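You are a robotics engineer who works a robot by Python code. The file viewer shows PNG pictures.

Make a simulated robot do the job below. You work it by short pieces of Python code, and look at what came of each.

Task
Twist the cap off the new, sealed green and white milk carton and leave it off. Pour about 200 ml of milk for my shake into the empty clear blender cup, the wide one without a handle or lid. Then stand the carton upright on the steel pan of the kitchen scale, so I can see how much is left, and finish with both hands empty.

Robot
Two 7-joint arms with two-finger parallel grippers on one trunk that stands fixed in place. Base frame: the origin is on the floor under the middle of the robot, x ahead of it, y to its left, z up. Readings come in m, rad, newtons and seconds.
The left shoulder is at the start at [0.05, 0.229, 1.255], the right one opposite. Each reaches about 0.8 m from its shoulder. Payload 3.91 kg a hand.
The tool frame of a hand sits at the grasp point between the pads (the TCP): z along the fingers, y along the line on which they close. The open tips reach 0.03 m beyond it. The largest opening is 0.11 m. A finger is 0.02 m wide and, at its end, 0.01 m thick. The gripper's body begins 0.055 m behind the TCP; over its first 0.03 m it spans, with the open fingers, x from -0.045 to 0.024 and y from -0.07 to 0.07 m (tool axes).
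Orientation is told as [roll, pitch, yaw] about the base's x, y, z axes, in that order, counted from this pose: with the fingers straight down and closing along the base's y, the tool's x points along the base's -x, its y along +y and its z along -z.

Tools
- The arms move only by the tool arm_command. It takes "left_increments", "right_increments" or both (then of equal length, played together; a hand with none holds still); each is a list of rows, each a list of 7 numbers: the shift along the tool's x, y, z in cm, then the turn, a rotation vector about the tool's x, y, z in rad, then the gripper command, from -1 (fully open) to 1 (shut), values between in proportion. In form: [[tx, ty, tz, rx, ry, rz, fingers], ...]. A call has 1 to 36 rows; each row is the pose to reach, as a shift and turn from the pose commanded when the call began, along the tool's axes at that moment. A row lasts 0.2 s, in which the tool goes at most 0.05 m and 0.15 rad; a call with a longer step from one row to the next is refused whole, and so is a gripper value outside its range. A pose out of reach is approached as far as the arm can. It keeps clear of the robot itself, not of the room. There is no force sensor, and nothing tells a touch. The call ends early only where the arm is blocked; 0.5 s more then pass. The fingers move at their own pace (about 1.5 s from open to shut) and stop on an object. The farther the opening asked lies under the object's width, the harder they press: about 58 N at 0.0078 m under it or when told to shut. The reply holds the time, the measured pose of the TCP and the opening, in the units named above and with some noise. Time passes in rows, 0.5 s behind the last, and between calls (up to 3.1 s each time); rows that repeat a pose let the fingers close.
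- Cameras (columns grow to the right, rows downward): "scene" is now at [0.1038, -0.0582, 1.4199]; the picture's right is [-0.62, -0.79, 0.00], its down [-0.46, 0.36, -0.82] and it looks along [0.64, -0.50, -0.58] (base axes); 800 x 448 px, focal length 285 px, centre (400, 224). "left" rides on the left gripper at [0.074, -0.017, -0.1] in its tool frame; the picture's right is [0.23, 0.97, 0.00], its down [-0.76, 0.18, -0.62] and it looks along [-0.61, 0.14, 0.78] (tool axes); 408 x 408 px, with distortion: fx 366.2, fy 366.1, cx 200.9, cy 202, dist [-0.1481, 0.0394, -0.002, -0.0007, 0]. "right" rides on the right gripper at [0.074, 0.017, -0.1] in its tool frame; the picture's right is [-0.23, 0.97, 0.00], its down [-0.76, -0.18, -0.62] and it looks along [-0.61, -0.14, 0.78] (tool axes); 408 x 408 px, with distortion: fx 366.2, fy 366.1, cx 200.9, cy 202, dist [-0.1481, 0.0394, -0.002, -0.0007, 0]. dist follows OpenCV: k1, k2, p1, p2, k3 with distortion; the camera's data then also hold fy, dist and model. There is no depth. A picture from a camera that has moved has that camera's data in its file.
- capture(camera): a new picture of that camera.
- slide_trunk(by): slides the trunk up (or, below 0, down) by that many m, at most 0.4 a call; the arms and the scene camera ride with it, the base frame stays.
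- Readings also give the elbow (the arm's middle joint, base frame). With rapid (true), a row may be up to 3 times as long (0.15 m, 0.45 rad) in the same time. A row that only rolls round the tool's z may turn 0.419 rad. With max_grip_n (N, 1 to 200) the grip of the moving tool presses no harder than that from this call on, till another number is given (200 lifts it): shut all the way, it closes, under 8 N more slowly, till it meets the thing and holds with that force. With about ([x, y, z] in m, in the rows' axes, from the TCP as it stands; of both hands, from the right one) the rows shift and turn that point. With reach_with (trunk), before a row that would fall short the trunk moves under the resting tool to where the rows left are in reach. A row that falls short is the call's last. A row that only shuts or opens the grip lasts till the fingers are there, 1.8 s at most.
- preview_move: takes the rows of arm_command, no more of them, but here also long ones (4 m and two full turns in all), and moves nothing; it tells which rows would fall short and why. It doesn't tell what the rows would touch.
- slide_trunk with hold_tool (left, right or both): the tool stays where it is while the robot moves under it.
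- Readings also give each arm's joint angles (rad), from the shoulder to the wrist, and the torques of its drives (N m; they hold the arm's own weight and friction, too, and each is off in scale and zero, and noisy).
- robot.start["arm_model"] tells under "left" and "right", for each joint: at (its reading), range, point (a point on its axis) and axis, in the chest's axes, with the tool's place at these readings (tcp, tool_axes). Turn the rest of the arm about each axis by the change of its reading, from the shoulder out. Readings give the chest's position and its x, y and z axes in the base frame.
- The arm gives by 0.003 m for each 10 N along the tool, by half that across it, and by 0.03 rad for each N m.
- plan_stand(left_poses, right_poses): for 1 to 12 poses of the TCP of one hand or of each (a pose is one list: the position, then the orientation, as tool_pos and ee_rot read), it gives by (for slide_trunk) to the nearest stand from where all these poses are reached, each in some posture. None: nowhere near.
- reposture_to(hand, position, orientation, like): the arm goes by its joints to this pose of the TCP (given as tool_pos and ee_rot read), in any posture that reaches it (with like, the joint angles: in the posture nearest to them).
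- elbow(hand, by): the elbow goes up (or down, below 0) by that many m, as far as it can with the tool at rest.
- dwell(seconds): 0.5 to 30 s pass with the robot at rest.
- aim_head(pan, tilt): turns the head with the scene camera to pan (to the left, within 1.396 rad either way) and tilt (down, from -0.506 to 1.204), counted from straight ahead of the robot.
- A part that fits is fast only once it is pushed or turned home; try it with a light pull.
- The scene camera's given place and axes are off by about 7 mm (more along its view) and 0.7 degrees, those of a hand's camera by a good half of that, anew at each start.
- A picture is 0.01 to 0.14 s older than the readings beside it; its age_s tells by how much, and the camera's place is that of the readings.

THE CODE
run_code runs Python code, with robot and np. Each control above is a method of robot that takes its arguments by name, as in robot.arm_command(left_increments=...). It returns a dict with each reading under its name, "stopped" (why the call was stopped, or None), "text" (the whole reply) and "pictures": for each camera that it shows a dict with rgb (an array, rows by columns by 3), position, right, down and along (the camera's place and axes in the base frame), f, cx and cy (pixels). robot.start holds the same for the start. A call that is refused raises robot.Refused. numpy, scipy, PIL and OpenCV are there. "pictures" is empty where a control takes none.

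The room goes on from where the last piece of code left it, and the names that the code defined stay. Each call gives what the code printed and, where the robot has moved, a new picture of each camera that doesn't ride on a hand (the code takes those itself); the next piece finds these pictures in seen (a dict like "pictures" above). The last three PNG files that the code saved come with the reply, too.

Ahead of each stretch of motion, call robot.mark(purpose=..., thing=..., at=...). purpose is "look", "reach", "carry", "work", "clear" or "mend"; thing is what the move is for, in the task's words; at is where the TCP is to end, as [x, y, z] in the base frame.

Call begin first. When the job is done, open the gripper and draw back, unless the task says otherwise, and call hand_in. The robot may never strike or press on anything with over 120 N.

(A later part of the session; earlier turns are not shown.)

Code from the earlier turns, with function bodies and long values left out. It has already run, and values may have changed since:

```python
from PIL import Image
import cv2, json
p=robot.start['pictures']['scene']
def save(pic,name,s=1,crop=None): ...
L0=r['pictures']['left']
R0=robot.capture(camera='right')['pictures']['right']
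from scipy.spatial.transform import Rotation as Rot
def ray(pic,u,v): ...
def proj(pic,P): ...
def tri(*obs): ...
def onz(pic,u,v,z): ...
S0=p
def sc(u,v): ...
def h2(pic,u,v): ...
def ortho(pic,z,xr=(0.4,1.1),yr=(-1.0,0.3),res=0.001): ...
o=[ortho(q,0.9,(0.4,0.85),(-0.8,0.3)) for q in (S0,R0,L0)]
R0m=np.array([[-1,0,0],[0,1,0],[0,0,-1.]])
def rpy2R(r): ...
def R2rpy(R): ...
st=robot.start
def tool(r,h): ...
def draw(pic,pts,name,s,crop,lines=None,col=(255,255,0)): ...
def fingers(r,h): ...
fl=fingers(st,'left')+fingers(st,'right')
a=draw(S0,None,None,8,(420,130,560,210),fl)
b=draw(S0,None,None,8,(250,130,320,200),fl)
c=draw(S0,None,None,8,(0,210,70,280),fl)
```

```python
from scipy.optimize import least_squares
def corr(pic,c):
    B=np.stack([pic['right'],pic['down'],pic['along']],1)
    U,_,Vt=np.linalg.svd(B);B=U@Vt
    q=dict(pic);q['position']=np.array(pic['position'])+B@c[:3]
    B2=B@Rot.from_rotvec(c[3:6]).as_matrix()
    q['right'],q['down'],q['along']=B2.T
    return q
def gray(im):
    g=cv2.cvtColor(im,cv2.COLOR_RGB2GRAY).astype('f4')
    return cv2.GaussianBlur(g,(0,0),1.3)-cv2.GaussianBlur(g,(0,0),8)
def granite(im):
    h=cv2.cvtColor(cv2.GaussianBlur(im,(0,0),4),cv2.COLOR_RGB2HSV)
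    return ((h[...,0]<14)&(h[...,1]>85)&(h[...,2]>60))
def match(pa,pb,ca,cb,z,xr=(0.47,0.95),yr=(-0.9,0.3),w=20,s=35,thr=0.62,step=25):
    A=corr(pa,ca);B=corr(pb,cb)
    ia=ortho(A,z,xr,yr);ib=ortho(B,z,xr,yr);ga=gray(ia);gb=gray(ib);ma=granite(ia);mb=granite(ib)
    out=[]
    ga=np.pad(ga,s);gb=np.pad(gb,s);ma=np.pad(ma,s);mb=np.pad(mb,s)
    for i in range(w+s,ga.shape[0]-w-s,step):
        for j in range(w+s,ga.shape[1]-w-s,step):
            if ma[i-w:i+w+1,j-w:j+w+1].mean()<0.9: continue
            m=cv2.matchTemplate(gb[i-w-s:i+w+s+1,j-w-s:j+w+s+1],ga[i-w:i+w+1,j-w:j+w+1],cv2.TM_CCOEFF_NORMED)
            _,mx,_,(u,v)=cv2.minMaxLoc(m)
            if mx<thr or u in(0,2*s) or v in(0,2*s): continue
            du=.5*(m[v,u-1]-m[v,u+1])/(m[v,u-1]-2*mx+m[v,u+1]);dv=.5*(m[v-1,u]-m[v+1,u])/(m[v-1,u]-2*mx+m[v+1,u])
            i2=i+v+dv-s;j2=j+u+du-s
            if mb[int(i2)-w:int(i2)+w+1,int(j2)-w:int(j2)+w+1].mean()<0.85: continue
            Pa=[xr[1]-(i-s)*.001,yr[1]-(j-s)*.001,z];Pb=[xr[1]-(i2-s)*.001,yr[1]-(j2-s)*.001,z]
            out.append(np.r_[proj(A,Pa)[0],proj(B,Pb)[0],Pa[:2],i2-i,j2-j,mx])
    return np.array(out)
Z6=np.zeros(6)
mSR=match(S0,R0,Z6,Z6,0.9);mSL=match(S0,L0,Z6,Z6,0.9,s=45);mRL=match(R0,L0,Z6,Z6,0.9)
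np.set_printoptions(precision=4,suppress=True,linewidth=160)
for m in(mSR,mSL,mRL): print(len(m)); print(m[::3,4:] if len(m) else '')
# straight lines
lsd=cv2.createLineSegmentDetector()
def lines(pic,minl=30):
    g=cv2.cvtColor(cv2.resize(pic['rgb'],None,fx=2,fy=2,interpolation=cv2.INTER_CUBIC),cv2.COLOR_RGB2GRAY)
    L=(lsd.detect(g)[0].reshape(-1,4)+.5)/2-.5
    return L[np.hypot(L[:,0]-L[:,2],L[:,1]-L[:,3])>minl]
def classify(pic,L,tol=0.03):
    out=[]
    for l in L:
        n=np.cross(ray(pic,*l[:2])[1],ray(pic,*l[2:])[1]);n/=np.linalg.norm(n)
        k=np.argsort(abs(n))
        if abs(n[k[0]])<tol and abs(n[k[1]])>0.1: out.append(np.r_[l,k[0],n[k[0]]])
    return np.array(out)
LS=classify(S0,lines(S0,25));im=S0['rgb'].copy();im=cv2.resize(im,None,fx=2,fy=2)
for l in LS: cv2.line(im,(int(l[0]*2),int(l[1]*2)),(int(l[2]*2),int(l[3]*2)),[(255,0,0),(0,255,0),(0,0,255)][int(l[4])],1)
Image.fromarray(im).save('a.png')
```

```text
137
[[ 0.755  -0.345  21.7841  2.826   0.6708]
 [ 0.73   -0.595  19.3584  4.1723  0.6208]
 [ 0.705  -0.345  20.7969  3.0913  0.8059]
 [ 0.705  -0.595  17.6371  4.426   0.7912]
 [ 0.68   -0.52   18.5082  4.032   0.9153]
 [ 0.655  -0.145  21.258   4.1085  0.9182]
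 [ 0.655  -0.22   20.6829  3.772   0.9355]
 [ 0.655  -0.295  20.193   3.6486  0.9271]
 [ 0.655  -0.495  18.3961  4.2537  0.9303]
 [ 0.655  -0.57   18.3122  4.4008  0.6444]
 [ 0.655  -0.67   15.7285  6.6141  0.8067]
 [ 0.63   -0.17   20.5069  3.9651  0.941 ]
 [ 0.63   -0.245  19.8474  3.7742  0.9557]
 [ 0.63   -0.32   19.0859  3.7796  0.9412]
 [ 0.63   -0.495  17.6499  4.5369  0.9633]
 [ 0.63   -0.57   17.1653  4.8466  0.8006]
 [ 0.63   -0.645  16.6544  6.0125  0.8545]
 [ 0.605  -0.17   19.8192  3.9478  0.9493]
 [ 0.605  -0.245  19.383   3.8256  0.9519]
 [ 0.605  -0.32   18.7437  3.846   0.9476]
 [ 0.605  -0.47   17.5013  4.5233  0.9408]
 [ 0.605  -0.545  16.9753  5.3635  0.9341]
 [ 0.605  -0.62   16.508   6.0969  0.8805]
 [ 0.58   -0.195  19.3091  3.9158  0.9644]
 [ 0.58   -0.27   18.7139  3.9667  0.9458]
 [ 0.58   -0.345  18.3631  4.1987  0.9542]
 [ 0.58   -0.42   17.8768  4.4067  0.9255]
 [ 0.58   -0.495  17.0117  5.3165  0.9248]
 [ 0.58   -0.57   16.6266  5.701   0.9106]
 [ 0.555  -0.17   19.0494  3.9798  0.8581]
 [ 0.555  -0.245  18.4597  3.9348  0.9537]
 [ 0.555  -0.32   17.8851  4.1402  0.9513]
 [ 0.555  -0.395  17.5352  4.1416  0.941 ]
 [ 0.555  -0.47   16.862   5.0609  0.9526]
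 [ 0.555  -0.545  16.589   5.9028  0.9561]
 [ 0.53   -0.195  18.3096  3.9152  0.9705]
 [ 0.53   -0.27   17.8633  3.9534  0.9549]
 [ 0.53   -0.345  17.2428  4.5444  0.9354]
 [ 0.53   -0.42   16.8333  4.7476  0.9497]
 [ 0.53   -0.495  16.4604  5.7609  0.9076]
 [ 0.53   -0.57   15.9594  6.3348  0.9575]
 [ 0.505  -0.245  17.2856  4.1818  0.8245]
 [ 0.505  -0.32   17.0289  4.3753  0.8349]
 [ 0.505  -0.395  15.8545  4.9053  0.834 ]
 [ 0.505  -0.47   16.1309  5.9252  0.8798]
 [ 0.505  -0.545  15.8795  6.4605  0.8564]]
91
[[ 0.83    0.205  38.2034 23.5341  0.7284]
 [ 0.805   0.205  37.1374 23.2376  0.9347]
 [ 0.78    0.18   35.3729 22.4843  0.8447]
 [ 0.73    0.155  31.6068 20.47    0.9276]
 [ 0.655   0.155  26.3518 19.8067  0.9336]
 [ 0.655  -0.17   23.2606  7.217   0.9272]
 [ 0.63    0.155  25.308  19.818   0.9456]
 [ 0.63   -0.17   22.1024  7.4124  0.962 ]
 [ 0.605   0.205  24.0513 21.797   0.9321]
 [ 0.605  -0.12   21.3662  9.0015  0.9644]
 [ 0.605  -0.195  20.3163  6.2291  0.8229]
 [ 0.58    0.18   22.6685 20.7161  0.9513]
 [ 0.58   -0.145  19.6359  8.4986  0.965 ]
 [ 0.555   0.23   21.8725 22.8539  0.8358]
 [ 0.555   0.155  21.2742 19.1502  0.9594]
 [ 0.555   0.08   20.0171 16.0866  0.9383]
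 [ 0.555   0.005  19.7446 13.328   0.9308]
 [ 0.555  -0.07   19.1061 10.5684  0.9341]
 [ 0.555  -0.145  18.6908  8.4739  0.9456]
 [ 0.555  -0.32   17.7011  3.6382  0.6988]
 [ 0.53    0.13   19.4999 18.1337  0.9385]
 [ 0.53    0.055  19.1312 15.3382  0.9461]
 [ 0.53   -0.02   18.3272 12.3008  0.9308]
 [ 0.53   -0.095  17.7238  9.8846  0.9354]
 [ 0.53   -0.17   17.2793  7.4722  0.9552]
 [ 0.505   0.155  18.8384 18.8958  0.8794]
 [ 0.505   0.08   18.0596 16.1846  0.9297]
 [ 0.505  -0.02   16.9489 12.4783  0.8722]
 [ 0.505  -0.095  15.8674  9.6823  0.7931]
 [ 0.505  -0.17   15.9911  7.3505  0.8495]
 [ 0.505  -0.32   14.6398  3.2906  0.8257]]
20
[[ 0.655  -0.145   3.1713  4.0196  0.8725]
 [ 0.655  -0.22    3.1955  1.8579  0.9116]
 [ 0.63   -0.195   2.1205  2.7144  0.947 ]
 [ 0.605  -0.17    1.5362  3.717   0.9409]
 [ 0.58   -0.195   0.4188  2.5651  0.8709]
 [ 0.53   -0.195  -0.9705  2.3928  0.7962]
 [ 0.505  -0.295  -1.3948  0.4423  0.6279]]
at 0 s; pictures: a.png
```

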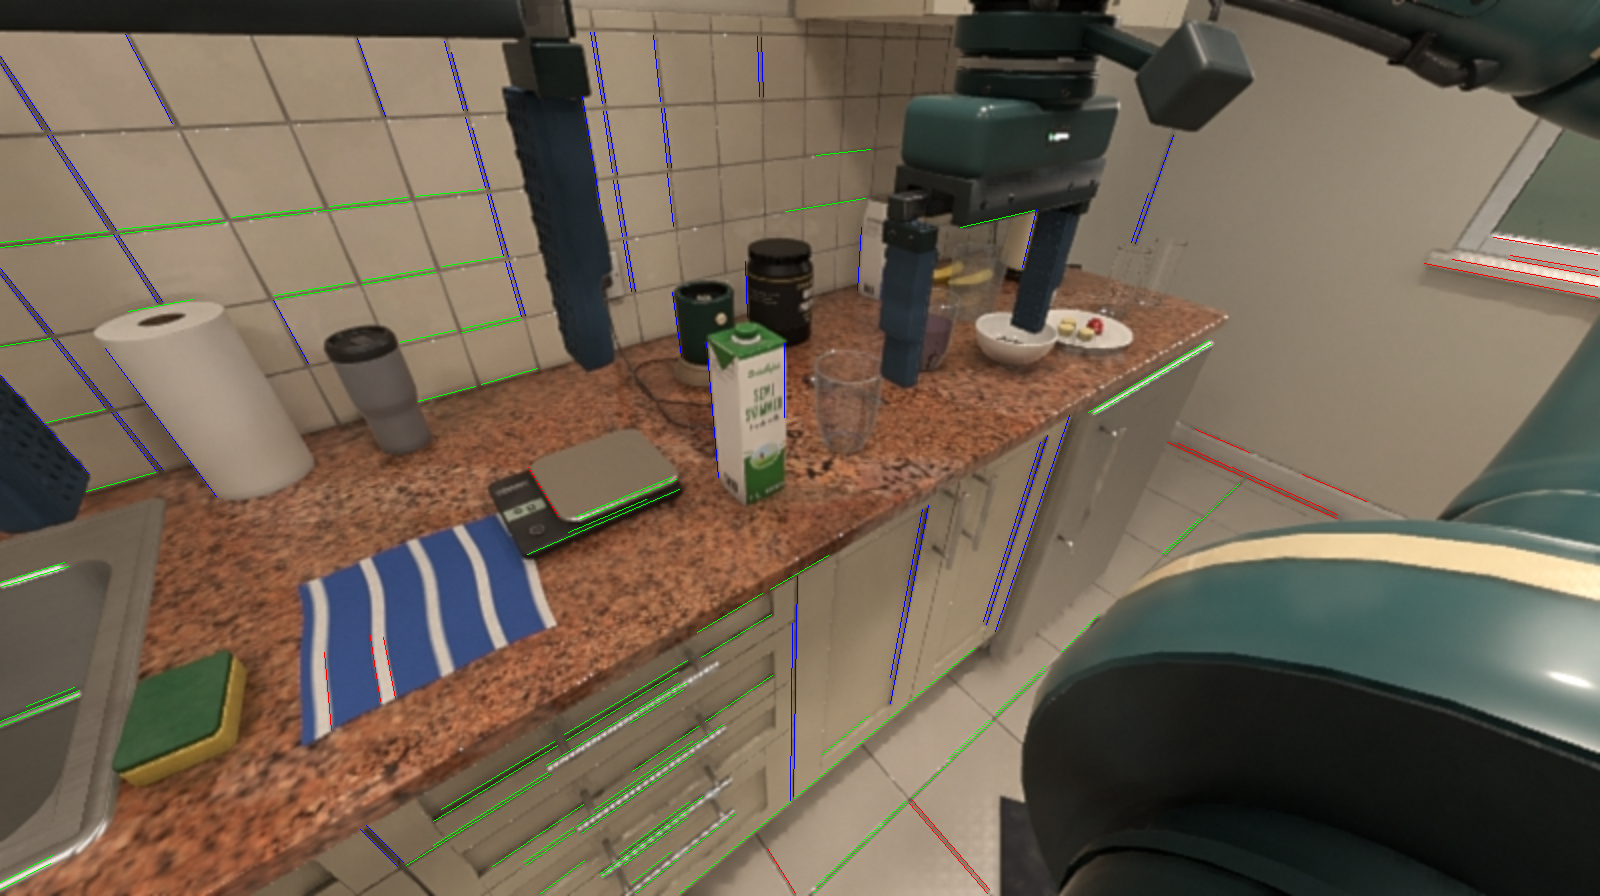

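```python
LR=classify(R0,lines(R0,30));LL=classify(L0,lines(L0,30))
LR=LR[(LR[:,1]<130)&(LR[:,3]<130)];LL=LL[(LL[:,1]<130)&(LL[:,3]<130)]
def up(u,v,s,x0,y0): return ((u+.5)/s-.5+x0,(v+.5)/s-.5+y0)
# finger tip obs: pic,cam,reading,hand,side,xsign,outer,(u,v)
FO=[(R0,'right',st,'right',-1,1,0,up(166,285,3,0,50)),(R0,'right',st,'right',-1,-1,0,up(226,400,3,0,50)),
(R0,'right',st,'right',1,1,0,up(1042,95,3,0,50)),(R0,'right',st,'right',1,-1,0,up(1045,240,3,0,50)),
(L0,'left',st,'left',-1,1,0,up(225,151,3,0,50)),(L0,'left',st,'left',-1,-1,0,up(220,272,3,0,50)),
(L0,'left',st,'left',1,1,0,up(1003,318,3,0,50)),(L0,'left',st,'left',1,-1,0,up(957,415,3,0,50)),
(S0,'scene',st,'right',1,-1,1,up(165,462,8,420,130)),(S0,'scene',st,'right',1,1,1,up(262,514,8,420,130)),(S0,'scene',st,'right',1,1,0,up(308,495,8,420,130)),
(S0,'scene',st,'right',-1,-1,0,up(682,258,8,420,130)),(S0,'scene',st,'right',-1,1,0,up(780,295,8,420,130)),
(S0,'scene',st,'left',-1,-1,0,up(268,1005-640,8,250,130)),(S0,'scene',st,'left',-1,1,0,up(350,1087-640,8,250,130)),(S0,'scene',st,'left',-1,1,1,up(458,1045-640,8,250,130)),
(S0,'scene',st,'left',1,-1,0,up(920-560,865-640,8,0,210)),(S0,'scene',st,'left',1,1,0,up(860-560,1040-640,8,0,210))]
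def rays(pic,uv):
    uv=np.array(uv,float).reshape(-1,2)
    if 'dist' in pic:
        K=np.array([[pic['f'],0,pic['cx']],[0,pic['fy'],pic['cy']],[0,0,1]])
        xy=cv2.undistortPoints(uv[:,None].copy(),K,np.array(pic['dist']))[:,0]
    else: xy=(uv-[pic['cx'],pic['cy']])/pic['f']
    d=pic['along']+xy[:,:1]*pic['right']+xy[:,1:]*pic['down']
    return d/np.linalg.norm(d,axis=1)[:,None]
def onzs(pic,uv,z):
    d=rays(pic,uv);return pic['position']+d*((z-pic['position'][2])/d[:,2])[:,None]
MM=[(S0,'scene',R0,'right',mSR),(S0,'scene',L0,'left',mSL),(R0,'right',L0,'left',mRL)]
LN=[(S0,'scene',LS),(R0,'right',LR),(L0,'left',LL)]
def unpack(x): return {'scene':x[:6],'right':x[6:12],'left':x[12:18]},x[18],x[19],x[20:23]
def res(x,parts=False):
    C,z,yaw,(a,tz,th)=unpack(x);r=[[],[],[],[]]
    for pa,na,pb,nb,m in MM:
        A=corr(pa,C[na]);B=corr(pb,C[nb])
        r[0].append(((onzs(A,m[:,:2],z)-onzs(B,m[:,2:4],z))[:,:2]/0.001).ravel())
    Rz=Rot.from_euler('z',yaw).as_matrix()
    for pic,n,L in LN:
        A=corr(pic,C[n]);N=np.cross(rays(A,L[:,:2]),rays(A,L[:,2:4]))
        r[1].append(np.einsum('ij,ji->i',N,Rz[:,L[:,4].astype(int)])*pic['f']/0.4)
    for pic,n,rd,h,sd,xs,ou,uv in FO:
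        P,R=tool(rd,h);Q=P+R@np.array([xs*a,sd*(rd[h+'_opening']/2+ou*th),tz])
        r[2].append((proj(corr(pic,C[n]),Q)[0]-uv)/1.5)
    r[3]=[C['scene']/[.005,.005,.009,.012,.012,.012],C['right']/[.003,.003,.006,.007,.007,.007],C['left']/[.003,.003,.006,.007,.007,.007],[(a-.0095)/.001,(tz-.03)/.002,(th-.009)/.002,yaw/.02]]
    r=[np.concatenate(q) for q in r]
    return r if parts else np.concatenate(r)
x0=np.r_[np.zeros(18),.9,0,.0095,.03,.009]
sol=least_squares(res,x0,loss='soft_l1',x_scale=0.01)
C,ZC,yaw,fd=unpack(sol.x);print(C,ZC,yaw,fd)
rr=res(sol.x,True);print([np.median(abs(q)) for q in rr]);print(rr[2].reshape(-1,2).T)
print(np.sqrt(np.diag(np.linalg.inv(sol.jac.T@sol.jac))))
```

```text
{'scene': array([ 0.0033, -0.0008,  0.0118, -0.0057,  0.0103, -0.0114]), 'right': array([ 0.    ,  0.0012,  0.0141, -0.0039,  0.0026,  0.0021]), 'left': array([-0.003 , -0.0001, -0.0039, -0.0078, -0.0006,  0.0017])} 0.9072496030597791 -0.0013309129564209718 [0.0093 0.03   0.0099]
[np.float64(0.1208188322278439), np.float64(0.22627952957379344), np.float64(0.2505917521584138), np.float64(0.4165692989586384)]
[[ 0.3594  0.5107 -0.3304 -0.8446 -0.069   0.1804 -0.1523 -1.5057  0.2244  0.3722  0.7207 -0.0337  0.0399 -1.2308 -1.0093  0.1324 -0.2507 -0.4088]
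 [ 0.2401 -0.021   0.3008 -0.7656 -0.2505 -0.095  -0.9168 -0.1866  0.0626  0.1685 -0.046  -0.0602  0.004  -0.4084 -0.0835  0.5139 -0.7238 -0.7786]]
[0.0008 0.0014 0.001  0.0015 0.0021 0.0016 0.0005 0.0011 0.0014 0.0021 0.0023 0.0018 0.0005 0.0011 0.0014 0.0018 0.002  0.0019 0.0022 0.0025 0.0002 0.0017
 0.0008]
at 0 s; pictures: none, as the robot has not moved
```

```python
S=corr(S0,C['scene']);Rr=corr(R0,C['right']);Ll=corr(L0,C['left'])
def a8(u,v): return up(u,v,8,340,140)
def r5(u,v): return up(u,v,5,40,180)
def b6(u,v): return up(u,v,6,230,190)
print('FL',onz(S,*a8(268,900),ZC),onz(Rr,*r5(935,86),ZC))
print('FR',onz(S,*a8(418,828),ZC),onz(Rr,*r5(748,116),ZC))
print('BL',onz(S,*a8(168,820),ZC))
def box(x):
    cx,cy,ya,w,d,hf,hb=x;Rz=Rot.from_euler('z',ya).as_matrix()
    f=lambda a,b,h: np.array([cx,cy,ZC])+Rz@np.array([a*d/2,b*w/2,h])
    return dict(bFL=f(-1,1,0),bFR=f(-1,-1,0),bBL=f(1,1,0),bBR=f(1,-1,0),tFL=f(-1,1,hf),tFR=f(-1,-1,hf),tBL=f(1,1,hb),tBR=f(1,-1,hb))
ob=[(S,'bFL',a8(268,900)),(S,'bFR',a8(418,828)),(S,'bBL',a8(168,820)),(Rr,'bFL',r5(935,86)),(Rr,'bFR',r5(748,116)),(S,'tBL',a8(112,222)),(S,'tBR',a8(300,168)),(S,'tFR',a8(424,243)),(S,'tFL',a8(232,308))]
s2=least_squares(lambda x:np.concatenate([proj(p_,box(x)[k])[0]-uv for p_,k,uv in ob]),[.64,-.4,0,.07,.07,.2,.2],x_scale=.01)
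print(s2.x,s2.fun)
def boxlines(b): return [[b[k] for k in q] for q in(['bFL','bFR','bBR','bBL','bFL'],['tFL','tFR','tBR','tBL','tFL'],['bFL','tFL'],['bFR','tFR'],['bBL','tBL'])]
def circ(c,r,n=48): t=np.linspace(0,2*np.pi,n);return np.array(c)+r*np.stack([np.cos(t),np.sin(t),0*t],1)
print('cup base',onz(S,*a8(660,650),ZC),onz(Rr,*r5(395,252),ZC))
for z in(1.02,1.03,1.04): print('rim',onz(S,*a8(675,347),z),onz(S,*a8(540,345),z),onz(S,*a8(810,352),z))
for z in(1.11,1.12,1.13): print('cap',onz(S,*a8(265,190),z))
print('btn',tri((S,*b6(230,449)),h2(Rr,742,445),h2(Ll,232,430)))
for q in[(205,255),(320,432),(665,290),(520,138)]: print('pan',onz(S,*b6(*q),ZC+.025))
draw(S,None,'a.png',8,(340,140,460,260),boxlines(box(s2.x)))
o=[ortho(q,ZC+.025,(0.6,0.9),(-0.4,0.0)) for q in (S,Rr,Ll)]
Image.fromarray(np.hstack(o)).save('o.png')
```

```text
FL [ 0.6025 -0.3715  0.9072] [ 0.6014 -0.3687  0.9072]
FR [ 0.6026 -0.4341  0.9072] [ 0.5996 -0.432   0.9072]
BL [ 0.6586 -0.3672  0.9072]
[ 0.6308 -0.4007  0.0051  0.0646  0.0604  0.2208  0.2239] [-0.4889  0.8764  0.1166  0.4861 -0.0868 -0.5444 -0.0487 -0.4845 -0.5139  0.6197  0.6406 -0.1071 -0.0853  0.0577 -0.7538  0.3354 -0.0646 -0.3194]
cup base [ 0.6329 -0.5738  0.9072] [ 0.6315 -0.5708  0.9072]
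rim [ 0.66   -0.5963  1.02  ] [ 0.691  -0.5569  1.02  ] [ 0.6272 -0.634   1.02  ]
rim [ 0.646  -0.5828  1.03  ] [ 0.6763 -0.5444  1.03  ] [ 0.6141 -0.6196  1.03  ]
rim [ 0.632  -0.5694  1.04  ] [ 0.6615 -0.532   1.04  ] [ 0.6009 -0.6052  1.04  ]
cap [ 0.6946 -0.4414  1.11  ]
cap [ 0.6753 -0.4291  1.12  ]
cap [ 0.656  -0.4168  1.13  ]
btn (array([ 0.6971, -0.1323,  0.9288]), [0.0005, 0.0001, 0.0006])
pan [ 0.8285 -0.163   0.9322]
pan [ 0.6808 -0.1631  0.9322]
pan [ 0.6792 -0.3184  0.9322]
pan [ 0.8333 -0.3196  0.9322]
at 0 s; pictures: a.png, o.png
```

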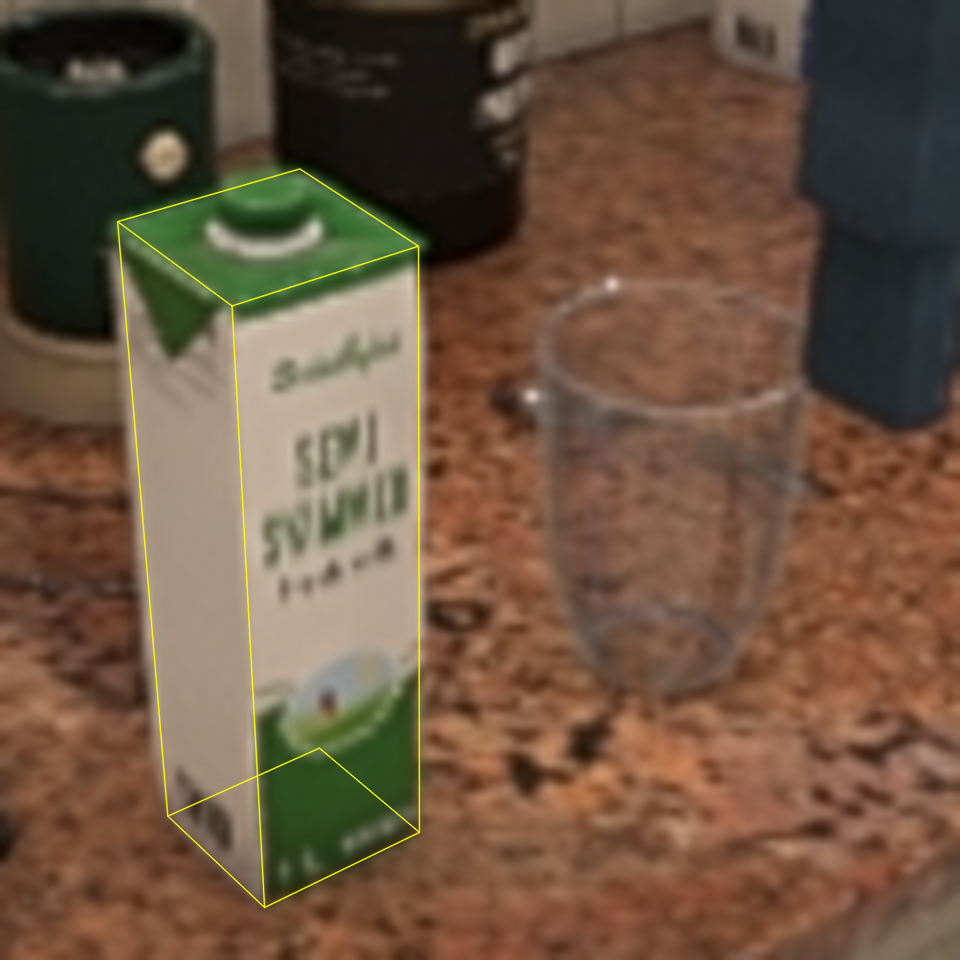

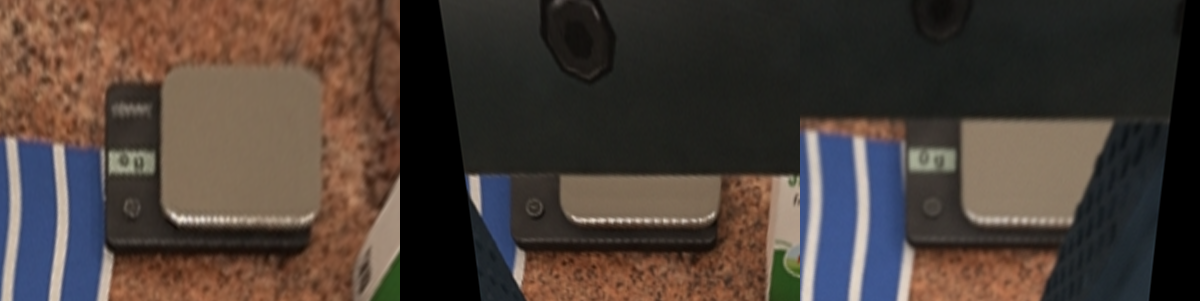

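```python
AM=st['arm_model']
def fk(h,q,chest=np.array([0,0.0,1.2547]),full=False):
    m=AM[h];R=np.eye(3);t=np.zeros(3);pts=[];axs=[]
    for i in range(7):
        a=np.array(m['axis'][i]);a=a/np.linalg.norm(a);p_=np.array(m['point'][i])
        pts.append(R@p_+t+chest);axs.append(R@a)
        Ri=Rot.from_rotvec(a*(q[i]-m['at'][i])).as_matrix()
        t=t+R@(p_-Ri@p_);R=R@Ri
    P=R@np.array(m['tcp'])+t+chest;T=R@np.array(m['tool_axes']).T
    return (P,T,np.array(pts),np.array(axs)) if full else (P,T)
def ik(h,P,R,q0,chest=np.array([0,0,1.2547]),it=60):
    q=np.array(q0,float);rg=np.array(AM[h]['range'])
    for _ in range(it):
        p_,T,pts,ax=fk(h,q,chest,True)
        e=np.r_[P-p_,0.3*Rot.from_matrix(R@T.T).as_rotvec()]
        if np.linalg.norm(e)<2e-4:break
        J=np.vstack([np.cross(ax,p_-pts).T,0.3*ax.T])
        dq=J.T@np.linalg.solve(J@J.T+1e-4*np.eye(6),e);dq*=min(1,0.3/abs(dq).max())
        q=np.clip(q+dq,rg[:,0]+.02,rg[:,1]-.02)
    return q,np.linalg.norm(e)
def sols(h,P,R,n=60,chest=np.array([0,0,1.2547])):
    rg=np.array(AM[h]['range']);rs=np.random.RandomState(0);out=[]
    for _ in range(n):
        q,e=ik(h,np.array(P),R,rs.uniform(rg[:,0],rg[:,1]),chest)
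        if e<1e-3: out.append((np.minimum(q-rg[:,0],rg[:,1]-q).min(),q,fk(h,q,chest,True)[2][3]))
    out.sort(key=lambda a:-a[0]);return out
def side(yaw,pitch=0,tilt=0):
    # camera on top, fingers along yaw, pitched down; tilt about the horizontal finger direction (top to the left)
    B=np.array([[0,0,1],[0,-1,0],[1,0,0.]])
    return Rot.from_euler('z',yaw).as_matrix()@Rot.from_euler('x',-tilt).as_matrix()@Rot.from_euler('y',pitch).as_matrix()@B
for nm,P,R in[('grasp',[.636,-.401,1.02],side(0)),('grasp p15',[.636,-.401,1.02],side(0,.26)),('open',[.5,-.06,1.04],side(.6)),('pour',[.56,-.66,1.06],side(-.7,0,1.3)),('scale',[.74,-.237,1.055],side(0))]:
    print(nm)
    for s_ in sols('right',P,R,30)[:6]: print('  ',round(s_[0],2),s_[1].round(2),s_[2].round(2))
print('left')
for s_ in sols('left',[.5,-.06,1.18],rpy2R([0,0,0]),30)[:8]: print('  ',round(s_[0],2),s_[1].round(2),s_[2].round(2))
```

```text
grasp
   1.11 [ 0.51  0.92 -0.75  1.41 -1.12 -0.34 -0.96] [ 0.16 -0.47  1.09]
   0.97 [ 0.31  0.65 -0.23  1.41 -0.43 -0.09 -2.03] [ 0.15 -0.41  1.02]
   0.93 [ 0.31  0.65 -0.23  1.41 -0.39 -0.09 -2.07] [ 0.15 -0.41  1.02]
   0.92 [ 1.09  1.05 -1.65  1.41 -1.02 -0.66 -0.61] [ 0.2  -0.49  1.17]
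   0.83 [ 0.45  0.87 -0.62  1.4   2.03  0.29  2.09] [ 0.16 -0.46  1.07]
   0.76 [ 0.29  0.42  0.06  1.41 -2.1   0.2  -0.64] [ 0.15 -0.36  0.99]
grasp p15
   1.02 [ 0.69  1.03 -0.92  1.49 -0.12 -0.36 -1.78] [ 0.17 -0.49  1.13]
   1.02 [ 0.87  1.08 -1.2   1.49 -0.28 -0.38 -1.48] [ 0.18 -0.49  1.16]
   0.98 [ 1.15  1.1  -1.58  1.49 -0.43 -0.43 -1.17] [ 0.19 -0.5   1.19]
   0.45 [ 0.42  0.81 -0.4   1.49  0.31 -0.39 -2.55] [ 0.16 -0.45  1.06]
   0.37 [ 1.57  1.03 -2.19  1.49 -0.58 -0.53 -0.75] [ 0.22 -0.49  1.24]
   0.33 [ 0.38  0.25  0.28  1.49 -2.53  0.68 -0.47] [ 0.18 -0.31  0.98]
open
   0.53 [ 0.37  0.64 -0.87  1.98 -0.55 -0.36 -1.92] [ 0.16 -0.4   1.02]
   0.53 [ 0.35  0.63 -0.85  1.98 -0.51 -0.35 -1.97] [ 0.15 -0.4   1.02]
   0.53 [ 0.4   0.66 -0.91  1.98 -0.59 -0.38 -1.85] [ 0.16 -0.41  1.02]
   0.53 [ 0.48  0.7  -1.01  1.98 -0.69 -0.42 -1.7 ] [ 0.17 -0.42  1.04]
   0.52 [ 1.33  0.73 -2.05  1.98 -0.88 -0.92 -0.94] [ 0.28 -0.42  1.19]
   0.43 [ 0.2   0.49 -0.64  1.98 -0.06 -0.29 -2.58] [ 0.12 -0.36  0.98]
pour
   0.79 [ 0.42  0.39  0.56  1.26 -0.11 -0.26  2.02] [ 0.18 -0.36  1.  ]
   0.78 [ 0.43  0.38  0.59  1.26 -0.07 -0.26  1.96] [ 0.18 -0.35  1.  ]
   0.76 [ 0.93  1.26 -1.36  1.26 -0.53 -0.81 -2.24] [ 0.14 -0.52  1.19]
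   0.71 [ 0.49  0.31  0.69  1.26  0.15 -0.26  1.6 ] [ 0.2  -0.33  1.  ]
   0.61 [ 0.59  0.21  0.86  1.26  0.44 -0.31  1.1 ] [ 0.23 -0.31  1.01]
   0.47 [ 1.35  0.07  1.95  1.26  0.55 -0.79 -0.32] [ 0.35 -0.27  1.18]
scale
   0.92 [ 1.23  0.56 -1.65  1.12 -0.63 -0.68 -0.98] [ 0.31 -0.38  1.16]
   0.81 [ 0.79  0.41 -0.74  1.12 -0.76 -0.39 -1.64] [ 0.27 -0.34  1.06]
   0.69 [ 0.71  0.29 -0.47  1.12 -0.67 -0.29 -1.98] [ 0.26 -0.31  1.04]
   0.66 [ 0.69  0.26 -0.42  1.12 -0.64 -0.28 -2.06] [ 0.26 -0.3   1.03]
   0.47 [ 0.78  0.39 -0.69  1.12  2.39  0.38  1.46] [ 0.27 -0.33  1.06]
   0.44 [ 0.65  0.14 -0.2   1.12 -0.36 -0.21 -2.56] [ 0.25 -0.27  1.02]
left
   0.34 [ 1.84 -0.04 -1.6   1.06 -1.32  1.67 -2.04] [0.35 0.2  1.34]
   0.22 [ 2.21 -0.18 -2.27  1.06 -0.6   1.34 -2.27] [0.3  0.16 1.42]
   0.19 [ 1.7  -0.05 -1.35  1.06 -1.57  1.82 -2.02] [0.36 0.19 1.3 ]
   0.14 [ 1.64 -0.07 -1.26  1.06 -1.66  1.87 -2.02] [0.36 0.19 1.28]
   0.09 [ 1.6  -0.08 -1.18  1.06  1.4  -1.92  1.11] [0.36 0.19 1.27]
   0.06 [ 1.58 -0.09 -1.14  1.06 -1.78  1.94 -2.03] [0.36 0.18 1.26]
   0.02 [ 1.54 -0.11 -1.07  1.06 -1.87  1.99 -2.05] [0.36 0.18 1.25]
   0.02 [ 1.54 -0.11 -1.07  1.06  1.27 -1.99  1.09] [0.36 0.18 1.25]
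at 0 s; pictures: none, as the robot has not moved
```

```python
CAM={'right':(np.array([0.074,0.017,-0.1]),np.array([[-0.23,0.97,0],[-0.76,-0.18,-0.62],[-0.61,-0.14,0.78]])),'left':(np.array([0.074,-0.017,-0.1]),np.array([[0.23,0.97,0],[-0.76,0.18,-0.62],[-0.61,0.14,0.78]]))}
def simcam(h,P,R):
    q=dict(R0);q['position']=P+R@CAM[h][0];q['right'],q['down'],q['along']=(R@CAM[h][1].T).T
    q['rgb']=np.full((408,408,3),60,np.uint8);return corr(q,C[h])
Pv=np.array([0.44,-0.45,1.08]);Rv=side(-0.25,0.0)
q0=np.array(st['right_joint angles'])
ss=sols('right',Pv,Rv,60)
for s_ in ss[:14]: print('  ',round(s_[0],2),s_[1].round(2),s_[2].round(2),np.linalg.norm(s_[1]-q0).round(2))
qv,e=ik('right',Pv,Rv,[0.3,1.3,-0.9,2.0,-0.4,-0.7,-1.8]);print(qv,e)
for t in np.linspace(0,1,11):
    P,T,pts,_=fk('right',q0+(qv-q0)*t,full=True);print(round(t,1),P,T[:,2].round(2),T[:,0].round(2),'elb',pts[3].round(2),'wr',pts[5].round(2))
cam=simcam('right',Pv,Rv)
fake={'right_tool_pos':Pv,'right_ee_rot':R2rpy(Rv),'right_opening':.11}
draw(cam,None,'a.png',2,(0,0,408,408),fingers(fake,'right')+[circ([.632,-.571,1.04],.047),circ([.632,-.571,.907],.028)]+boxlines(box(s2.x))+[[Pv+Rv@np.array([.024,y,-.055]) for y in np.linspace(-.04,.06,5)]])
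```

```text
0.35 [ 1.04  1.63 -1.73  2.17  2.33  1.03  2.26] [ 0.05 -0.54  1.25] 6.29
   0.35 [-0.19  1.68 -0.57  2.17  2.34  1.11  2.35] [ 0.07 -0.54  1.27] 5.97
   0.35 [-0.37  0.47  0.42  2.17  0.08 -0.4  -2.65] [-0.03 -0.38  0.99] 2.92
   0.35 [-0.7   1.14  0.26  2.17  2.37  0.71  1.86] [-0.02 -0.51  1.15] 5.68
   0.35 [-0.42  0.58  0.38  2.17 -0.16 -0.4  -2.32] [-0.04 -0.41  1.01] 2.8
   0.35 [-0.38  0.5   0.41  2.17  0.01 -0.4  -2.57] [-0.03 -0.38  1.  ] 2.88
   0.35 [-0.53  0.82  0.31  2.17 -0.55 -0.5  -1.76] [-0.04 -0.46  1.07] 2.81
   0.35 [-0.62  1.    0.27  2.17 -0.71 -0.61 -1.46] [-0.03 -0.49  1.11] 2.93
   0.35 [-0.42  0.58  0.38  2.17 -0.16 -0.4  -2.33] [-0.04 -0.4   1.01] 2.8
   0.35 [-0.54  0.83  0.31  2.17 -0.56 -0.5  -1.74] [-0.04 -0.46  1.07] 2.81
   0.35 [-0.72  1.17  0.26  2.17 -0.78 -0.73 -1.25] [-0.01 -0.52  1.15] 3.08
   0.35 [ 0.48  1.63 -1.2   2.17  2.33  1.06  2.29] [ 0.06 -0.54  1.26] 6.08
   0.35 [-0.39  1.73 -0.41  2.17 -0.79 -1.15 -0.75] [ 0.08 -0.54  1.29] 3.6
   0.35 [ 0.75  1.63 -1.45  2.17 -0.81 -1.04 -0.86] [ 0.05 -0.54  1.25] 3.89
[ 0.0404  1.6539 -0.7803  2.1666 -0.8076 -1.0842 -0.8208] 1.1864984910839938e-05
0.0 [ 0.2926 -0.3425  1.2927] [ 0. -0. -1.] [-1. -0. -0.] elb [ 0.05 -0.5   1.4 ] wr [ 0.29 -0.34  1.48]
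0.1 [ 0.3314 -0.321   1.2609] [ 0.11  0.21 -0.97] [-0.97  0.22 -0.06] elb [ 0.06 -0.51  1.39] wr [ 0.31 -0.36  1.45]
0.2 [ 0.3685 -0.3036  1.2359] [ 0.23  0.38 -0.89] [-0.89  0.46 -0.04] elb [ 0.06 -0.52  1.37] wr [ 0.32 -0.38  1.41]
0.3 [ 0.4033 -0.2935  1.2162] [ 0.37  0.51 -0.78] [-0.75  0.66  0.07] elb [ 0.06 -0.52  1.36] wr [ 0.33 -0.39  1.36]
0.4 [ 0.4347 -0.2927  1.1997] [ 0.52  0.57 -0.64] [-0.57  0.79  0.24] elb [ 0.06 -0.53  1.35] wr [ 0.34 -0.4   1.32]
0.5 [ 0.4608 -0.302   1.1839] [ 0.67  0.56 -0.49] [-0.37  0.82  0.43] elb [ 0.06 -0.53  1.33] wr [ 0.33 -0.41  1.28]
0.6 [ 0.4795 -0.321   1.167 ] [ 0.8   0.48 -0.35] [-0.18  0.76  0.63] elb [ 0.07 -0.53  1.32] wr [ 0.33 -0.41  1.23]
0.7 [ 0.4883 -0.3482  1.1478] [ 0.91  0.35 -0.23] [-0.03  0.61  0.8 ] elb [ 0.07 -0.53  1.31] wr [ 0.32 -0.41  1.19]
0.8 [ 0.4854 -0.3809  1.1262] [ 0.98  0.17 -0.13] [0.05 0.4  0.91] elb [ 0.07 -0.54  1.29] wr [ 0.3  -0.41  1.15]
0.9 [ 0.4694 -0.416   1.103 ] [ 1.   -0.03 -0.06] [0.06 0.19 0.98] elb [ 0.06 -0.54  1.28] wr [ 0.28 -0.41  1.11]
1.0 [ 0.44 -0.45  1.08] [ 0.97 -0.25  0.  ] [-0. -0.  1.] elb [ 0.06 -0.54  1.27] wr [ 0.26 -0.4   1.08]
solution.py:74: UserWarning: Gimbal lock detected. Setting third angle to zero since it is not possible to uniquely determine all angles.
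at 0 s; pictures: a.png
```

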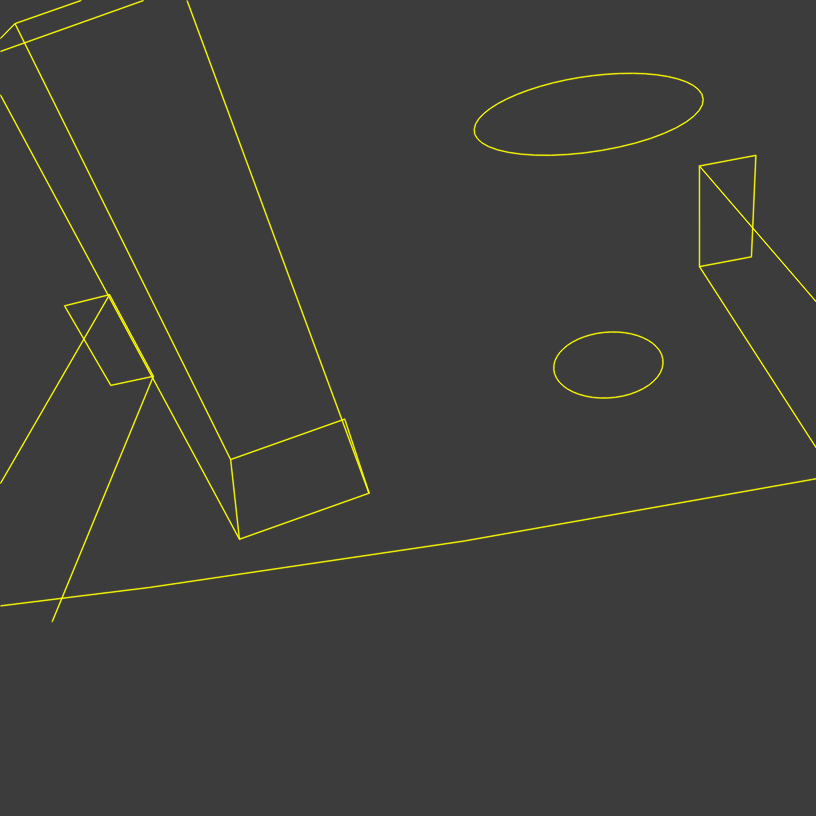

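```python
import warnings;warnings.filterwarnings('ignore')
from scipy.spatial.transform import Slerp
CMD={'left':[np.array([0.283,-0.057,1.3592]),rpy2R([0,0,0]),-1.],'right':[np.array([0.2925,-0.3424,1.2927]),rpy2R([0,0,0]),-1.]}
def torows(h,poses):
    P0,Rc,_=CMD[h];rows=[];prev=np.zeros(3)
    for P,R,g in poses:
        rv=Rot.from_matrix(Rc.T@R).as_rotvec();n=np.linalg.norm(rv)
        if n>1e-9:
            c=[rv/n*(n+2*np.pi*k) for k in(-2,-1,0,1)];rv=min(c,key=lambda a:np.linalg.norm(a-prev))
        prev=rv
        rows.append([float(a) for a in np.r_[Rc.T@(P-P0)*100,rv,g]])
    return rows
def steps(h,poses):
    pp=[CMD[h]]+list(poses)
    return max(np.linalg.norm(a[0]-b[0]) for a,b in zip(pp,pp[1:])),max(Rot.from_matrix(a[1].T@b[1]).magnitude() for a,b in zip(pp,pp[1:]))
def ease(n,a=0.25):
    t=(np.arange(n)+.5)/n;v=np.minimum(1,np.minimum(t,1-t)/a);v=np.sin(v*np.pi/2);return np.cumsum(v)/v.sum()
LOG=[]
def go(left=None,right=None,preview=False,**kw):
    a={}
    if left is not None:a['left_increments']=torows('left',left)
    if right is not None:a['right_increments']=torows('right',right)
    if preview:
        r=robot.preview_move(**a);print(r['text']);return r
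    r=robot.arm_command(**a,**kw);LOG.append(r)
    for h,ps in(('left',left),('right',right)):
        if ps is None: continue
        CMD[h]=[np.array(ps[-1][0]),np.array(ps[-1][1]),ps[-1][2]]
        P,R=tool(r,h)
        print(h,P,'err mm',((P-CMD[h][0])*1000).round(1),'rot',Rot.from_matrix(R@CMD[h][1].T).as_rotvec().round(3),'open',r[h+'_opening'],'\n  q',r[h+'_joint angles'],'tau',r[h+'_joint torques'],'elbow',r[h+'_elbow'])
    print('clock',r['clock'],'stopped',r['stopped'],'chest',r['chest position'])
    return r
qv,e=ik('right',Pv,Rv,[-0.1,1.3,-0.4,2.1,-0.7,-0.8,-1.3]);print(qv,e)
path=[]
for t in ease(28,0.18):
    P,T=fk('right',q0+(qv-q0)*t);U,_,Vt=np.linalg.svd(T);path.append((P,U@Vt,-1))
path[-1]=(Pv,Rv,-1)
print(steps('right',path))
r=go(right=path,preview=True)
```

```text
[-0.5059  1.7911 -0.3268  2.1666 -0.7796 -1.1984 -0.6975] 3.2440050865032266e-05
(np.float64(0.022712047439617127), 0.1459256868764279)
every row is in reach
at 0 s; pictures: scene
```

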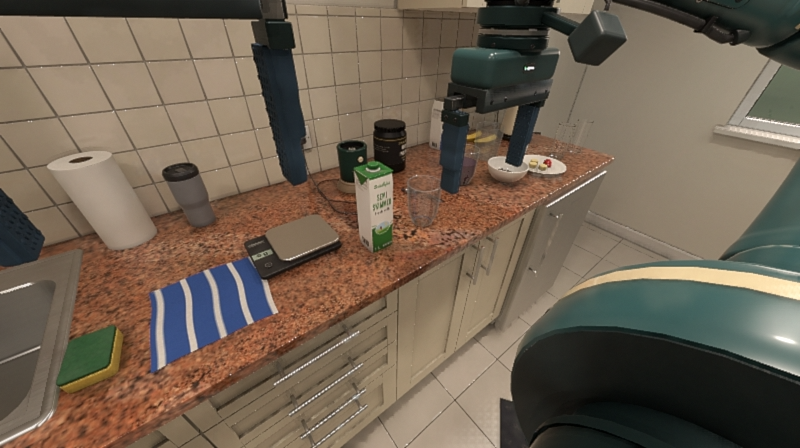

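```python
def cap_avg(cam,n=4):
    ps=[robot.capture(camera=cam)['pictures'][cam] for _ in range(n)]
    q=dict(ps[-1]);q['rgb']=np.mean([a['rgb'].astype('f4') for a in ps],0).round().astype(np.uint8)
    for k in('position','right','down','along'): q[k]=np.mean([a[k] for a in ps],0)
    return q
S0a=cap_avg('scene',6)
print(np.array([a[0] for a in path]).max(0))
assert np.array([a[0] for a in path])[:,0].max()<0.51
robot.mark(purpose='reach',thing='green and white milk carton',at=[0.632,-0.401,1.02])
r1=go(right=path)
R1=cap_avg('right');S1=cap_avg('scene')
cam=corr(R1,C['right'])
draw(cam,None,'a.png',3,(0,0,408,300),fingers(r1,'right')+[circ([.632,-.571,1.04],.047),circ([.632,-.571,.907],.028)]+boxlines(box(s2.x)))
save(S1,'b.png',6,(400,70,620,240))
```

```text
[ 0.4961 -0.2709  1.2904]
right [ 0.4406 -0.4501  1.0806] err mm [ 0.6 -0.1  0.6] rot [-0.001 -0.     0.004] open 0.1096 
  q [-0.278, 1.698, -0.496, 2.162, -0.806, -1.122, -0.773] tau [5.27, 8.39, 5.17, 1.56, -0.8, -0.79, 0.02] elbow [0.0743, -0.5372, 1.2799]
clock 6.1 stopped None chest [0.0002, 0.0015, 1.2547]
at 6 s; pictures: scene, a.png, b.png
```

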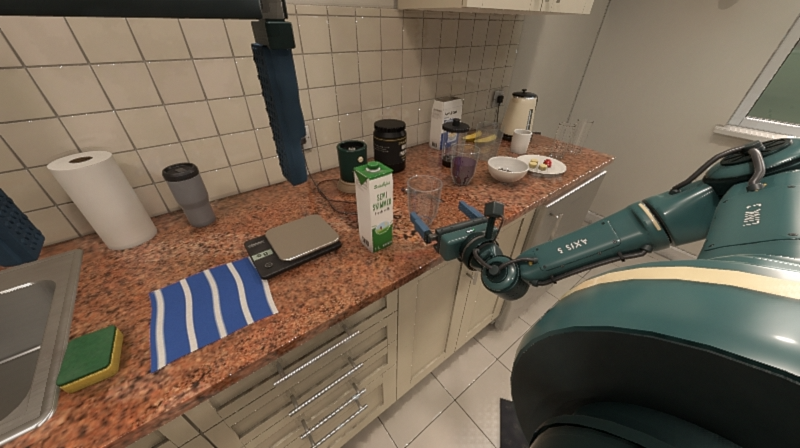

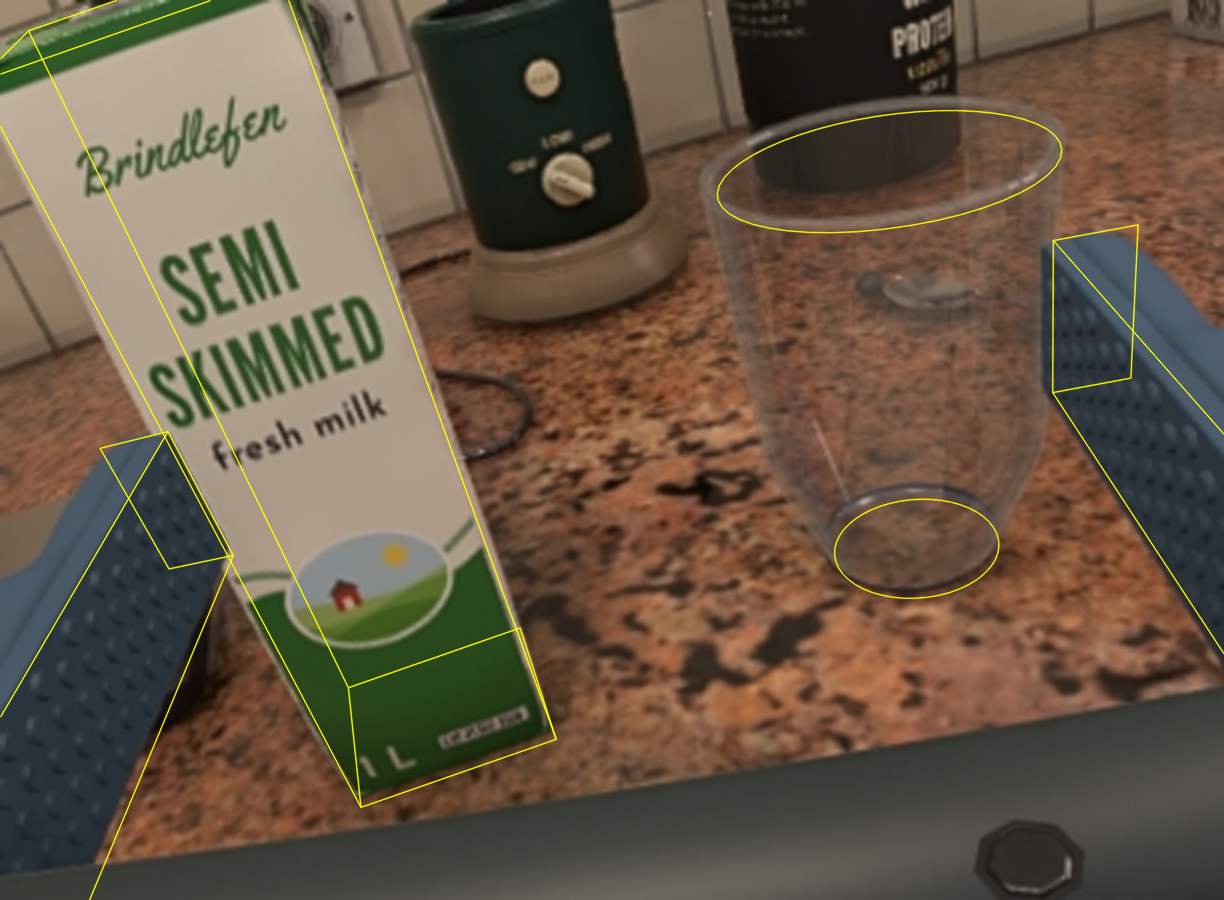

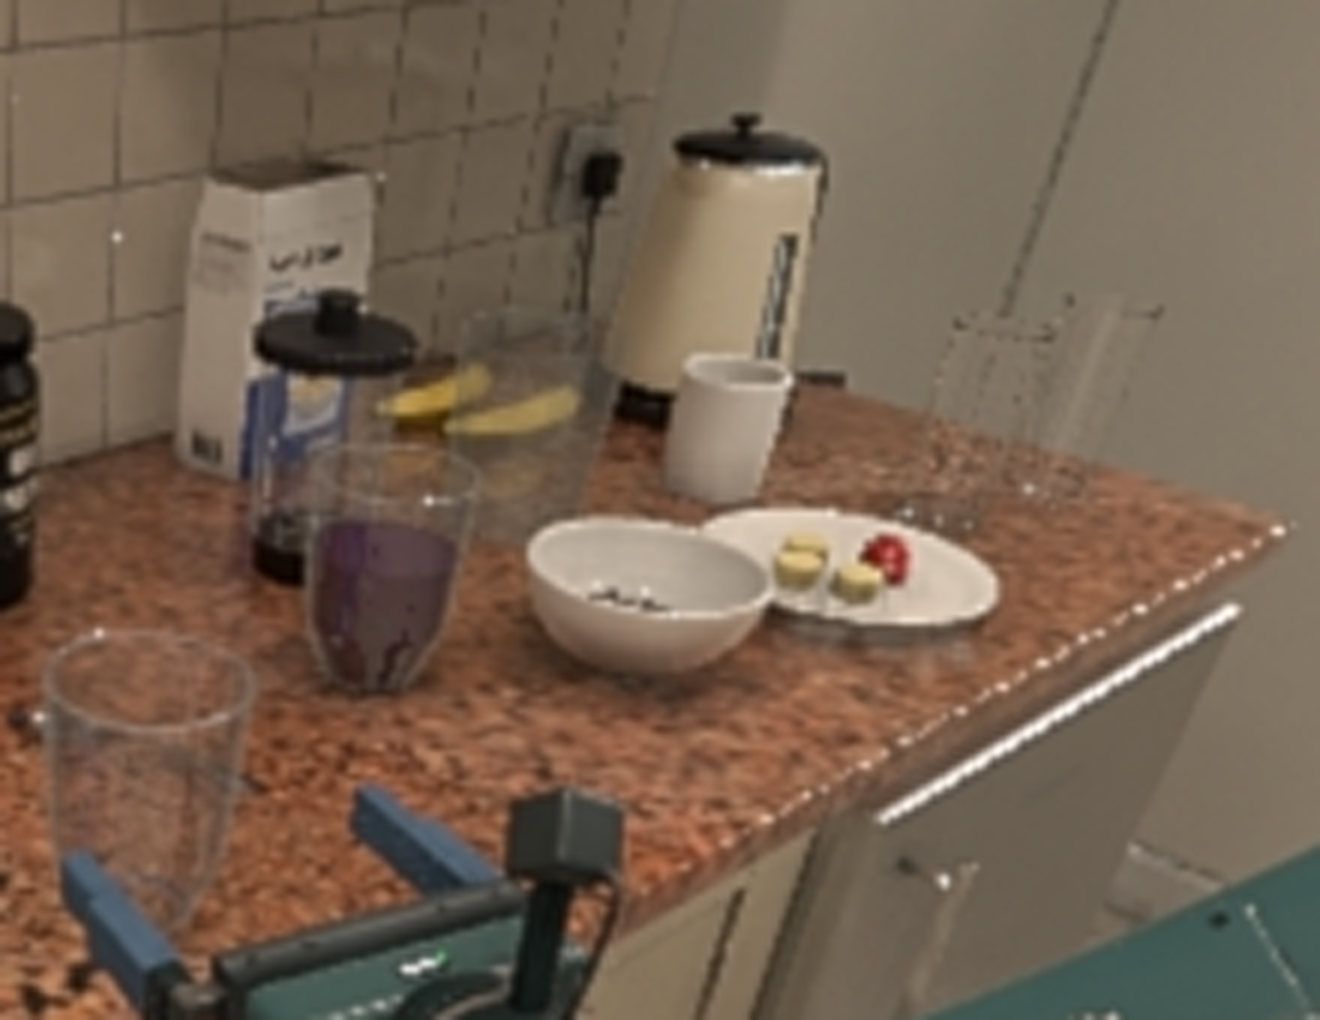

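```python
m1=match(S0a,R1,C['scene'],C['right'],ZC,xr=(0.5,1.05),yr=(-0.95,-0.25),s=12,thr=0.7,step=15)
m2=match(R0,R1,C['right'],C['right'],ZC,xr=(0.5,0.8),yr=(-0.8,-0.25),s=12,thr=0.7,step=15)
def nocup(m): 
    return m[m[:,-1]>0.8]
m1=nocup(m1);m2=nocup(m2)
print(len(m1),len(m2));print(m1[::4,4:]);print(m2[::3,4:])
MM+=[(S0a,'scene',R1,'right',m1),(R0,'right',R1,'right',m2)]
FO+=[(R1,'right',r1,'right',-1,1,0,up(168,433,3,0,0)),(R1,'right',r1,'right',-1,-1,0,up(231,555,3,0,0)),(R1,'right',r1,'right',1,1,0,up(1041,249,3,0,0)),(R1,'right',r1,'right',1,-1,0,up(1043,385,3,0,0))]
sol=least_squares(res,sol.x,loss='soft_l1',x_scale=0.01)
C,ZC,yaw,fd=unpack(sol.x);print(C,ZC,yaw,fd)
rr=res(sol.x,True);print([np.median(abs(q)) for q in rr]);print(rr[2].reshape(-1,2).T)
R1=cap_avg('right',10)
save(R1,'a.png',7,(220,20,370,210))
save(S0a,'b.png',16,(398,168,450,234))
```

```text
61 95
[[ 0.88   -0.885  -4.9583 -0.0361  0.8048]
 [ 0.745  -0.645  -4.7145  2.4458  0.8027]
 [ 0.685  -0.525  -4.382   0.3675  0.8129]
 [ 0.67   -0.525  -5.2369  0.5439  0.8753]
 [ 0.64   -0.33   -5.0038 -1.0168  0.8922]
 [ 0.64   -0.54   -4.6923 -0.3102  0.8145]
 [ 0.625  -0.495  -4.811   0.5048  0.9474]
 [ 0.61   -0.48   -4.5928  0.2734  0.9464]
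 [ 0.61   -0.54   -4.2139  0.2694  0.8982]
 [ 0.595  -0.48   -4.5075  0.3635  0.941 ]
 [ 0.595  -0.54   -4.2805  0.3723  0.9089]
 [ 0.595  -0.6    -5.0791  0.707   0.8437]
 [ 0.58   -0.51   -4.4522  0.4601  0.9151]
 [ 0.58   -0.57   -4.1958  0.5258  0.8696]
 [ 0.565  -0.555  -4.4816  0.8243  0.8681]
 [ 0.55   -0.585  -4.7313  0.874   0.8406]]
[[ 0.735  -0.51   -5.0745  0.3269  0.849 ]
 [ 0.72   -0.495  -5.1986  0.15    0.9606]
 [ 0.72   -0.54   -5.2329  0.3768  0.9527]
 [ 0.705  -0.495  -5.2775  0.3059  0.9716]
 [ 0.705  -0.54   -5.1477  0.281   0.9457]
 [ 0.69   -0.495  -5.1158  0.23    0.9792]
 [ 0.69   -0.54   -5.0002  0.2361  0.9466]
 [ 0.675  -0.48   -5.0396 -0.0377  0.8562]
 [ 0.675  -0.525  -4.916   0.1818  0.9826]
 [ 0.66   -0.495  -4.9035  0.0818  0.9905]
 [ 0.66   -0.54   -4.9141  0.0972  0.93  ]
 [ 0.645  -0.48   -4.8739  0.011   0.9889]
 [ 0.645  -0.525  -4.8004  0.354   0.9565]
 [ 0.63   -0.33   -5.2317 -1.1407  0.9756]
 [ 0.63   -0.495  -4.7908  0.184   0.9931]
 [ 0.63   -0.54   -4.6799  0.5927  0.9455]
 [ 0.615  -0.33   -5.4575 -0.9895  0.8086]
 [ 0.615  -0.48   -4.7714  0.0943  0.9946]
 [ 0.615  -0.525  -4.7366  0.5609  0.98  ]
 [ 0.615  -0.57   -4.6059  0.4141  0.916 ]
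 [ 0.615  -0.615  -4.5015  1.0186  0.8804]
 [ 0.6    -0.495  -4.5893  0.2194  0.9913]
 [ 0.6    -0.54   -4.5357  0.498   0.9692]
 [ 0.6    -0.585  -4.6017  0.7449  0.93  ]
 [ 0.585  -0.45   -4.8554 -0.0092  0.8475]
 [ 0.585  -0.495  -4.5376  0.1631  0.9863]
 [ 0.585  -0.54   -4.3951  0.5402  0.9756]
 [ 0.585  -0.585  -4.2977  0.9373  0.9669]
 [ 0.57   -0.495  -4.683   0.1902  0.9122]
 [ 0.57   -0.54   -4.453   0.4967  0.9445]
 [ 0.57   -0.585  -4.2257  0.9675  0.99  ]
 [ 0.555  -0.585  -4.2823  1.0472  0.9708]]
{'scene': array([ 0.0034, -0.0022,  0.0103, -0.0055,  0.0099, -0.0123]), 'right': array([ 0.0006,  0.0028,  0.0117, -0.003 ,  0.0022,  0.0008]), 'left': array([-0.003 ,  0.0012, -0.0056, -0.0069,  0.0001,  0.0009])} 0.9096136022779722 -0.00024009606706293276 [0.0093 0.0279 0.0098]
[np.float64(0.11952007918487884), np.float64(0.2248052059879529), np.float64(0.30978879014494964), np.float64(0.4507060262634609)]
[[ 0.1087  0.2029 -1.7662 -2.1866 -0.0244  0.1829 -0.297  -1.6851  0.235   0.3921  0.7031 -0.062   0.0243 -1.1146 -0.8922  0.1469  0.3215  0.1904  0.1343
  -0.4058  1.1904  0.7283]
 [-0.0983 -0.3831  0.3782 -0.7485 -0.2102  0.0073 -0.7465  0.0246 -0.0125  0.1032 -0.0882 -0.0495  0.0255 -0.6238 -0.298   0.3428 -1.2751 -1.3701  0.2643
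  -1.2456 -0.6382  0.5526]]
at 6 s; pictures: a.png, b.png
```

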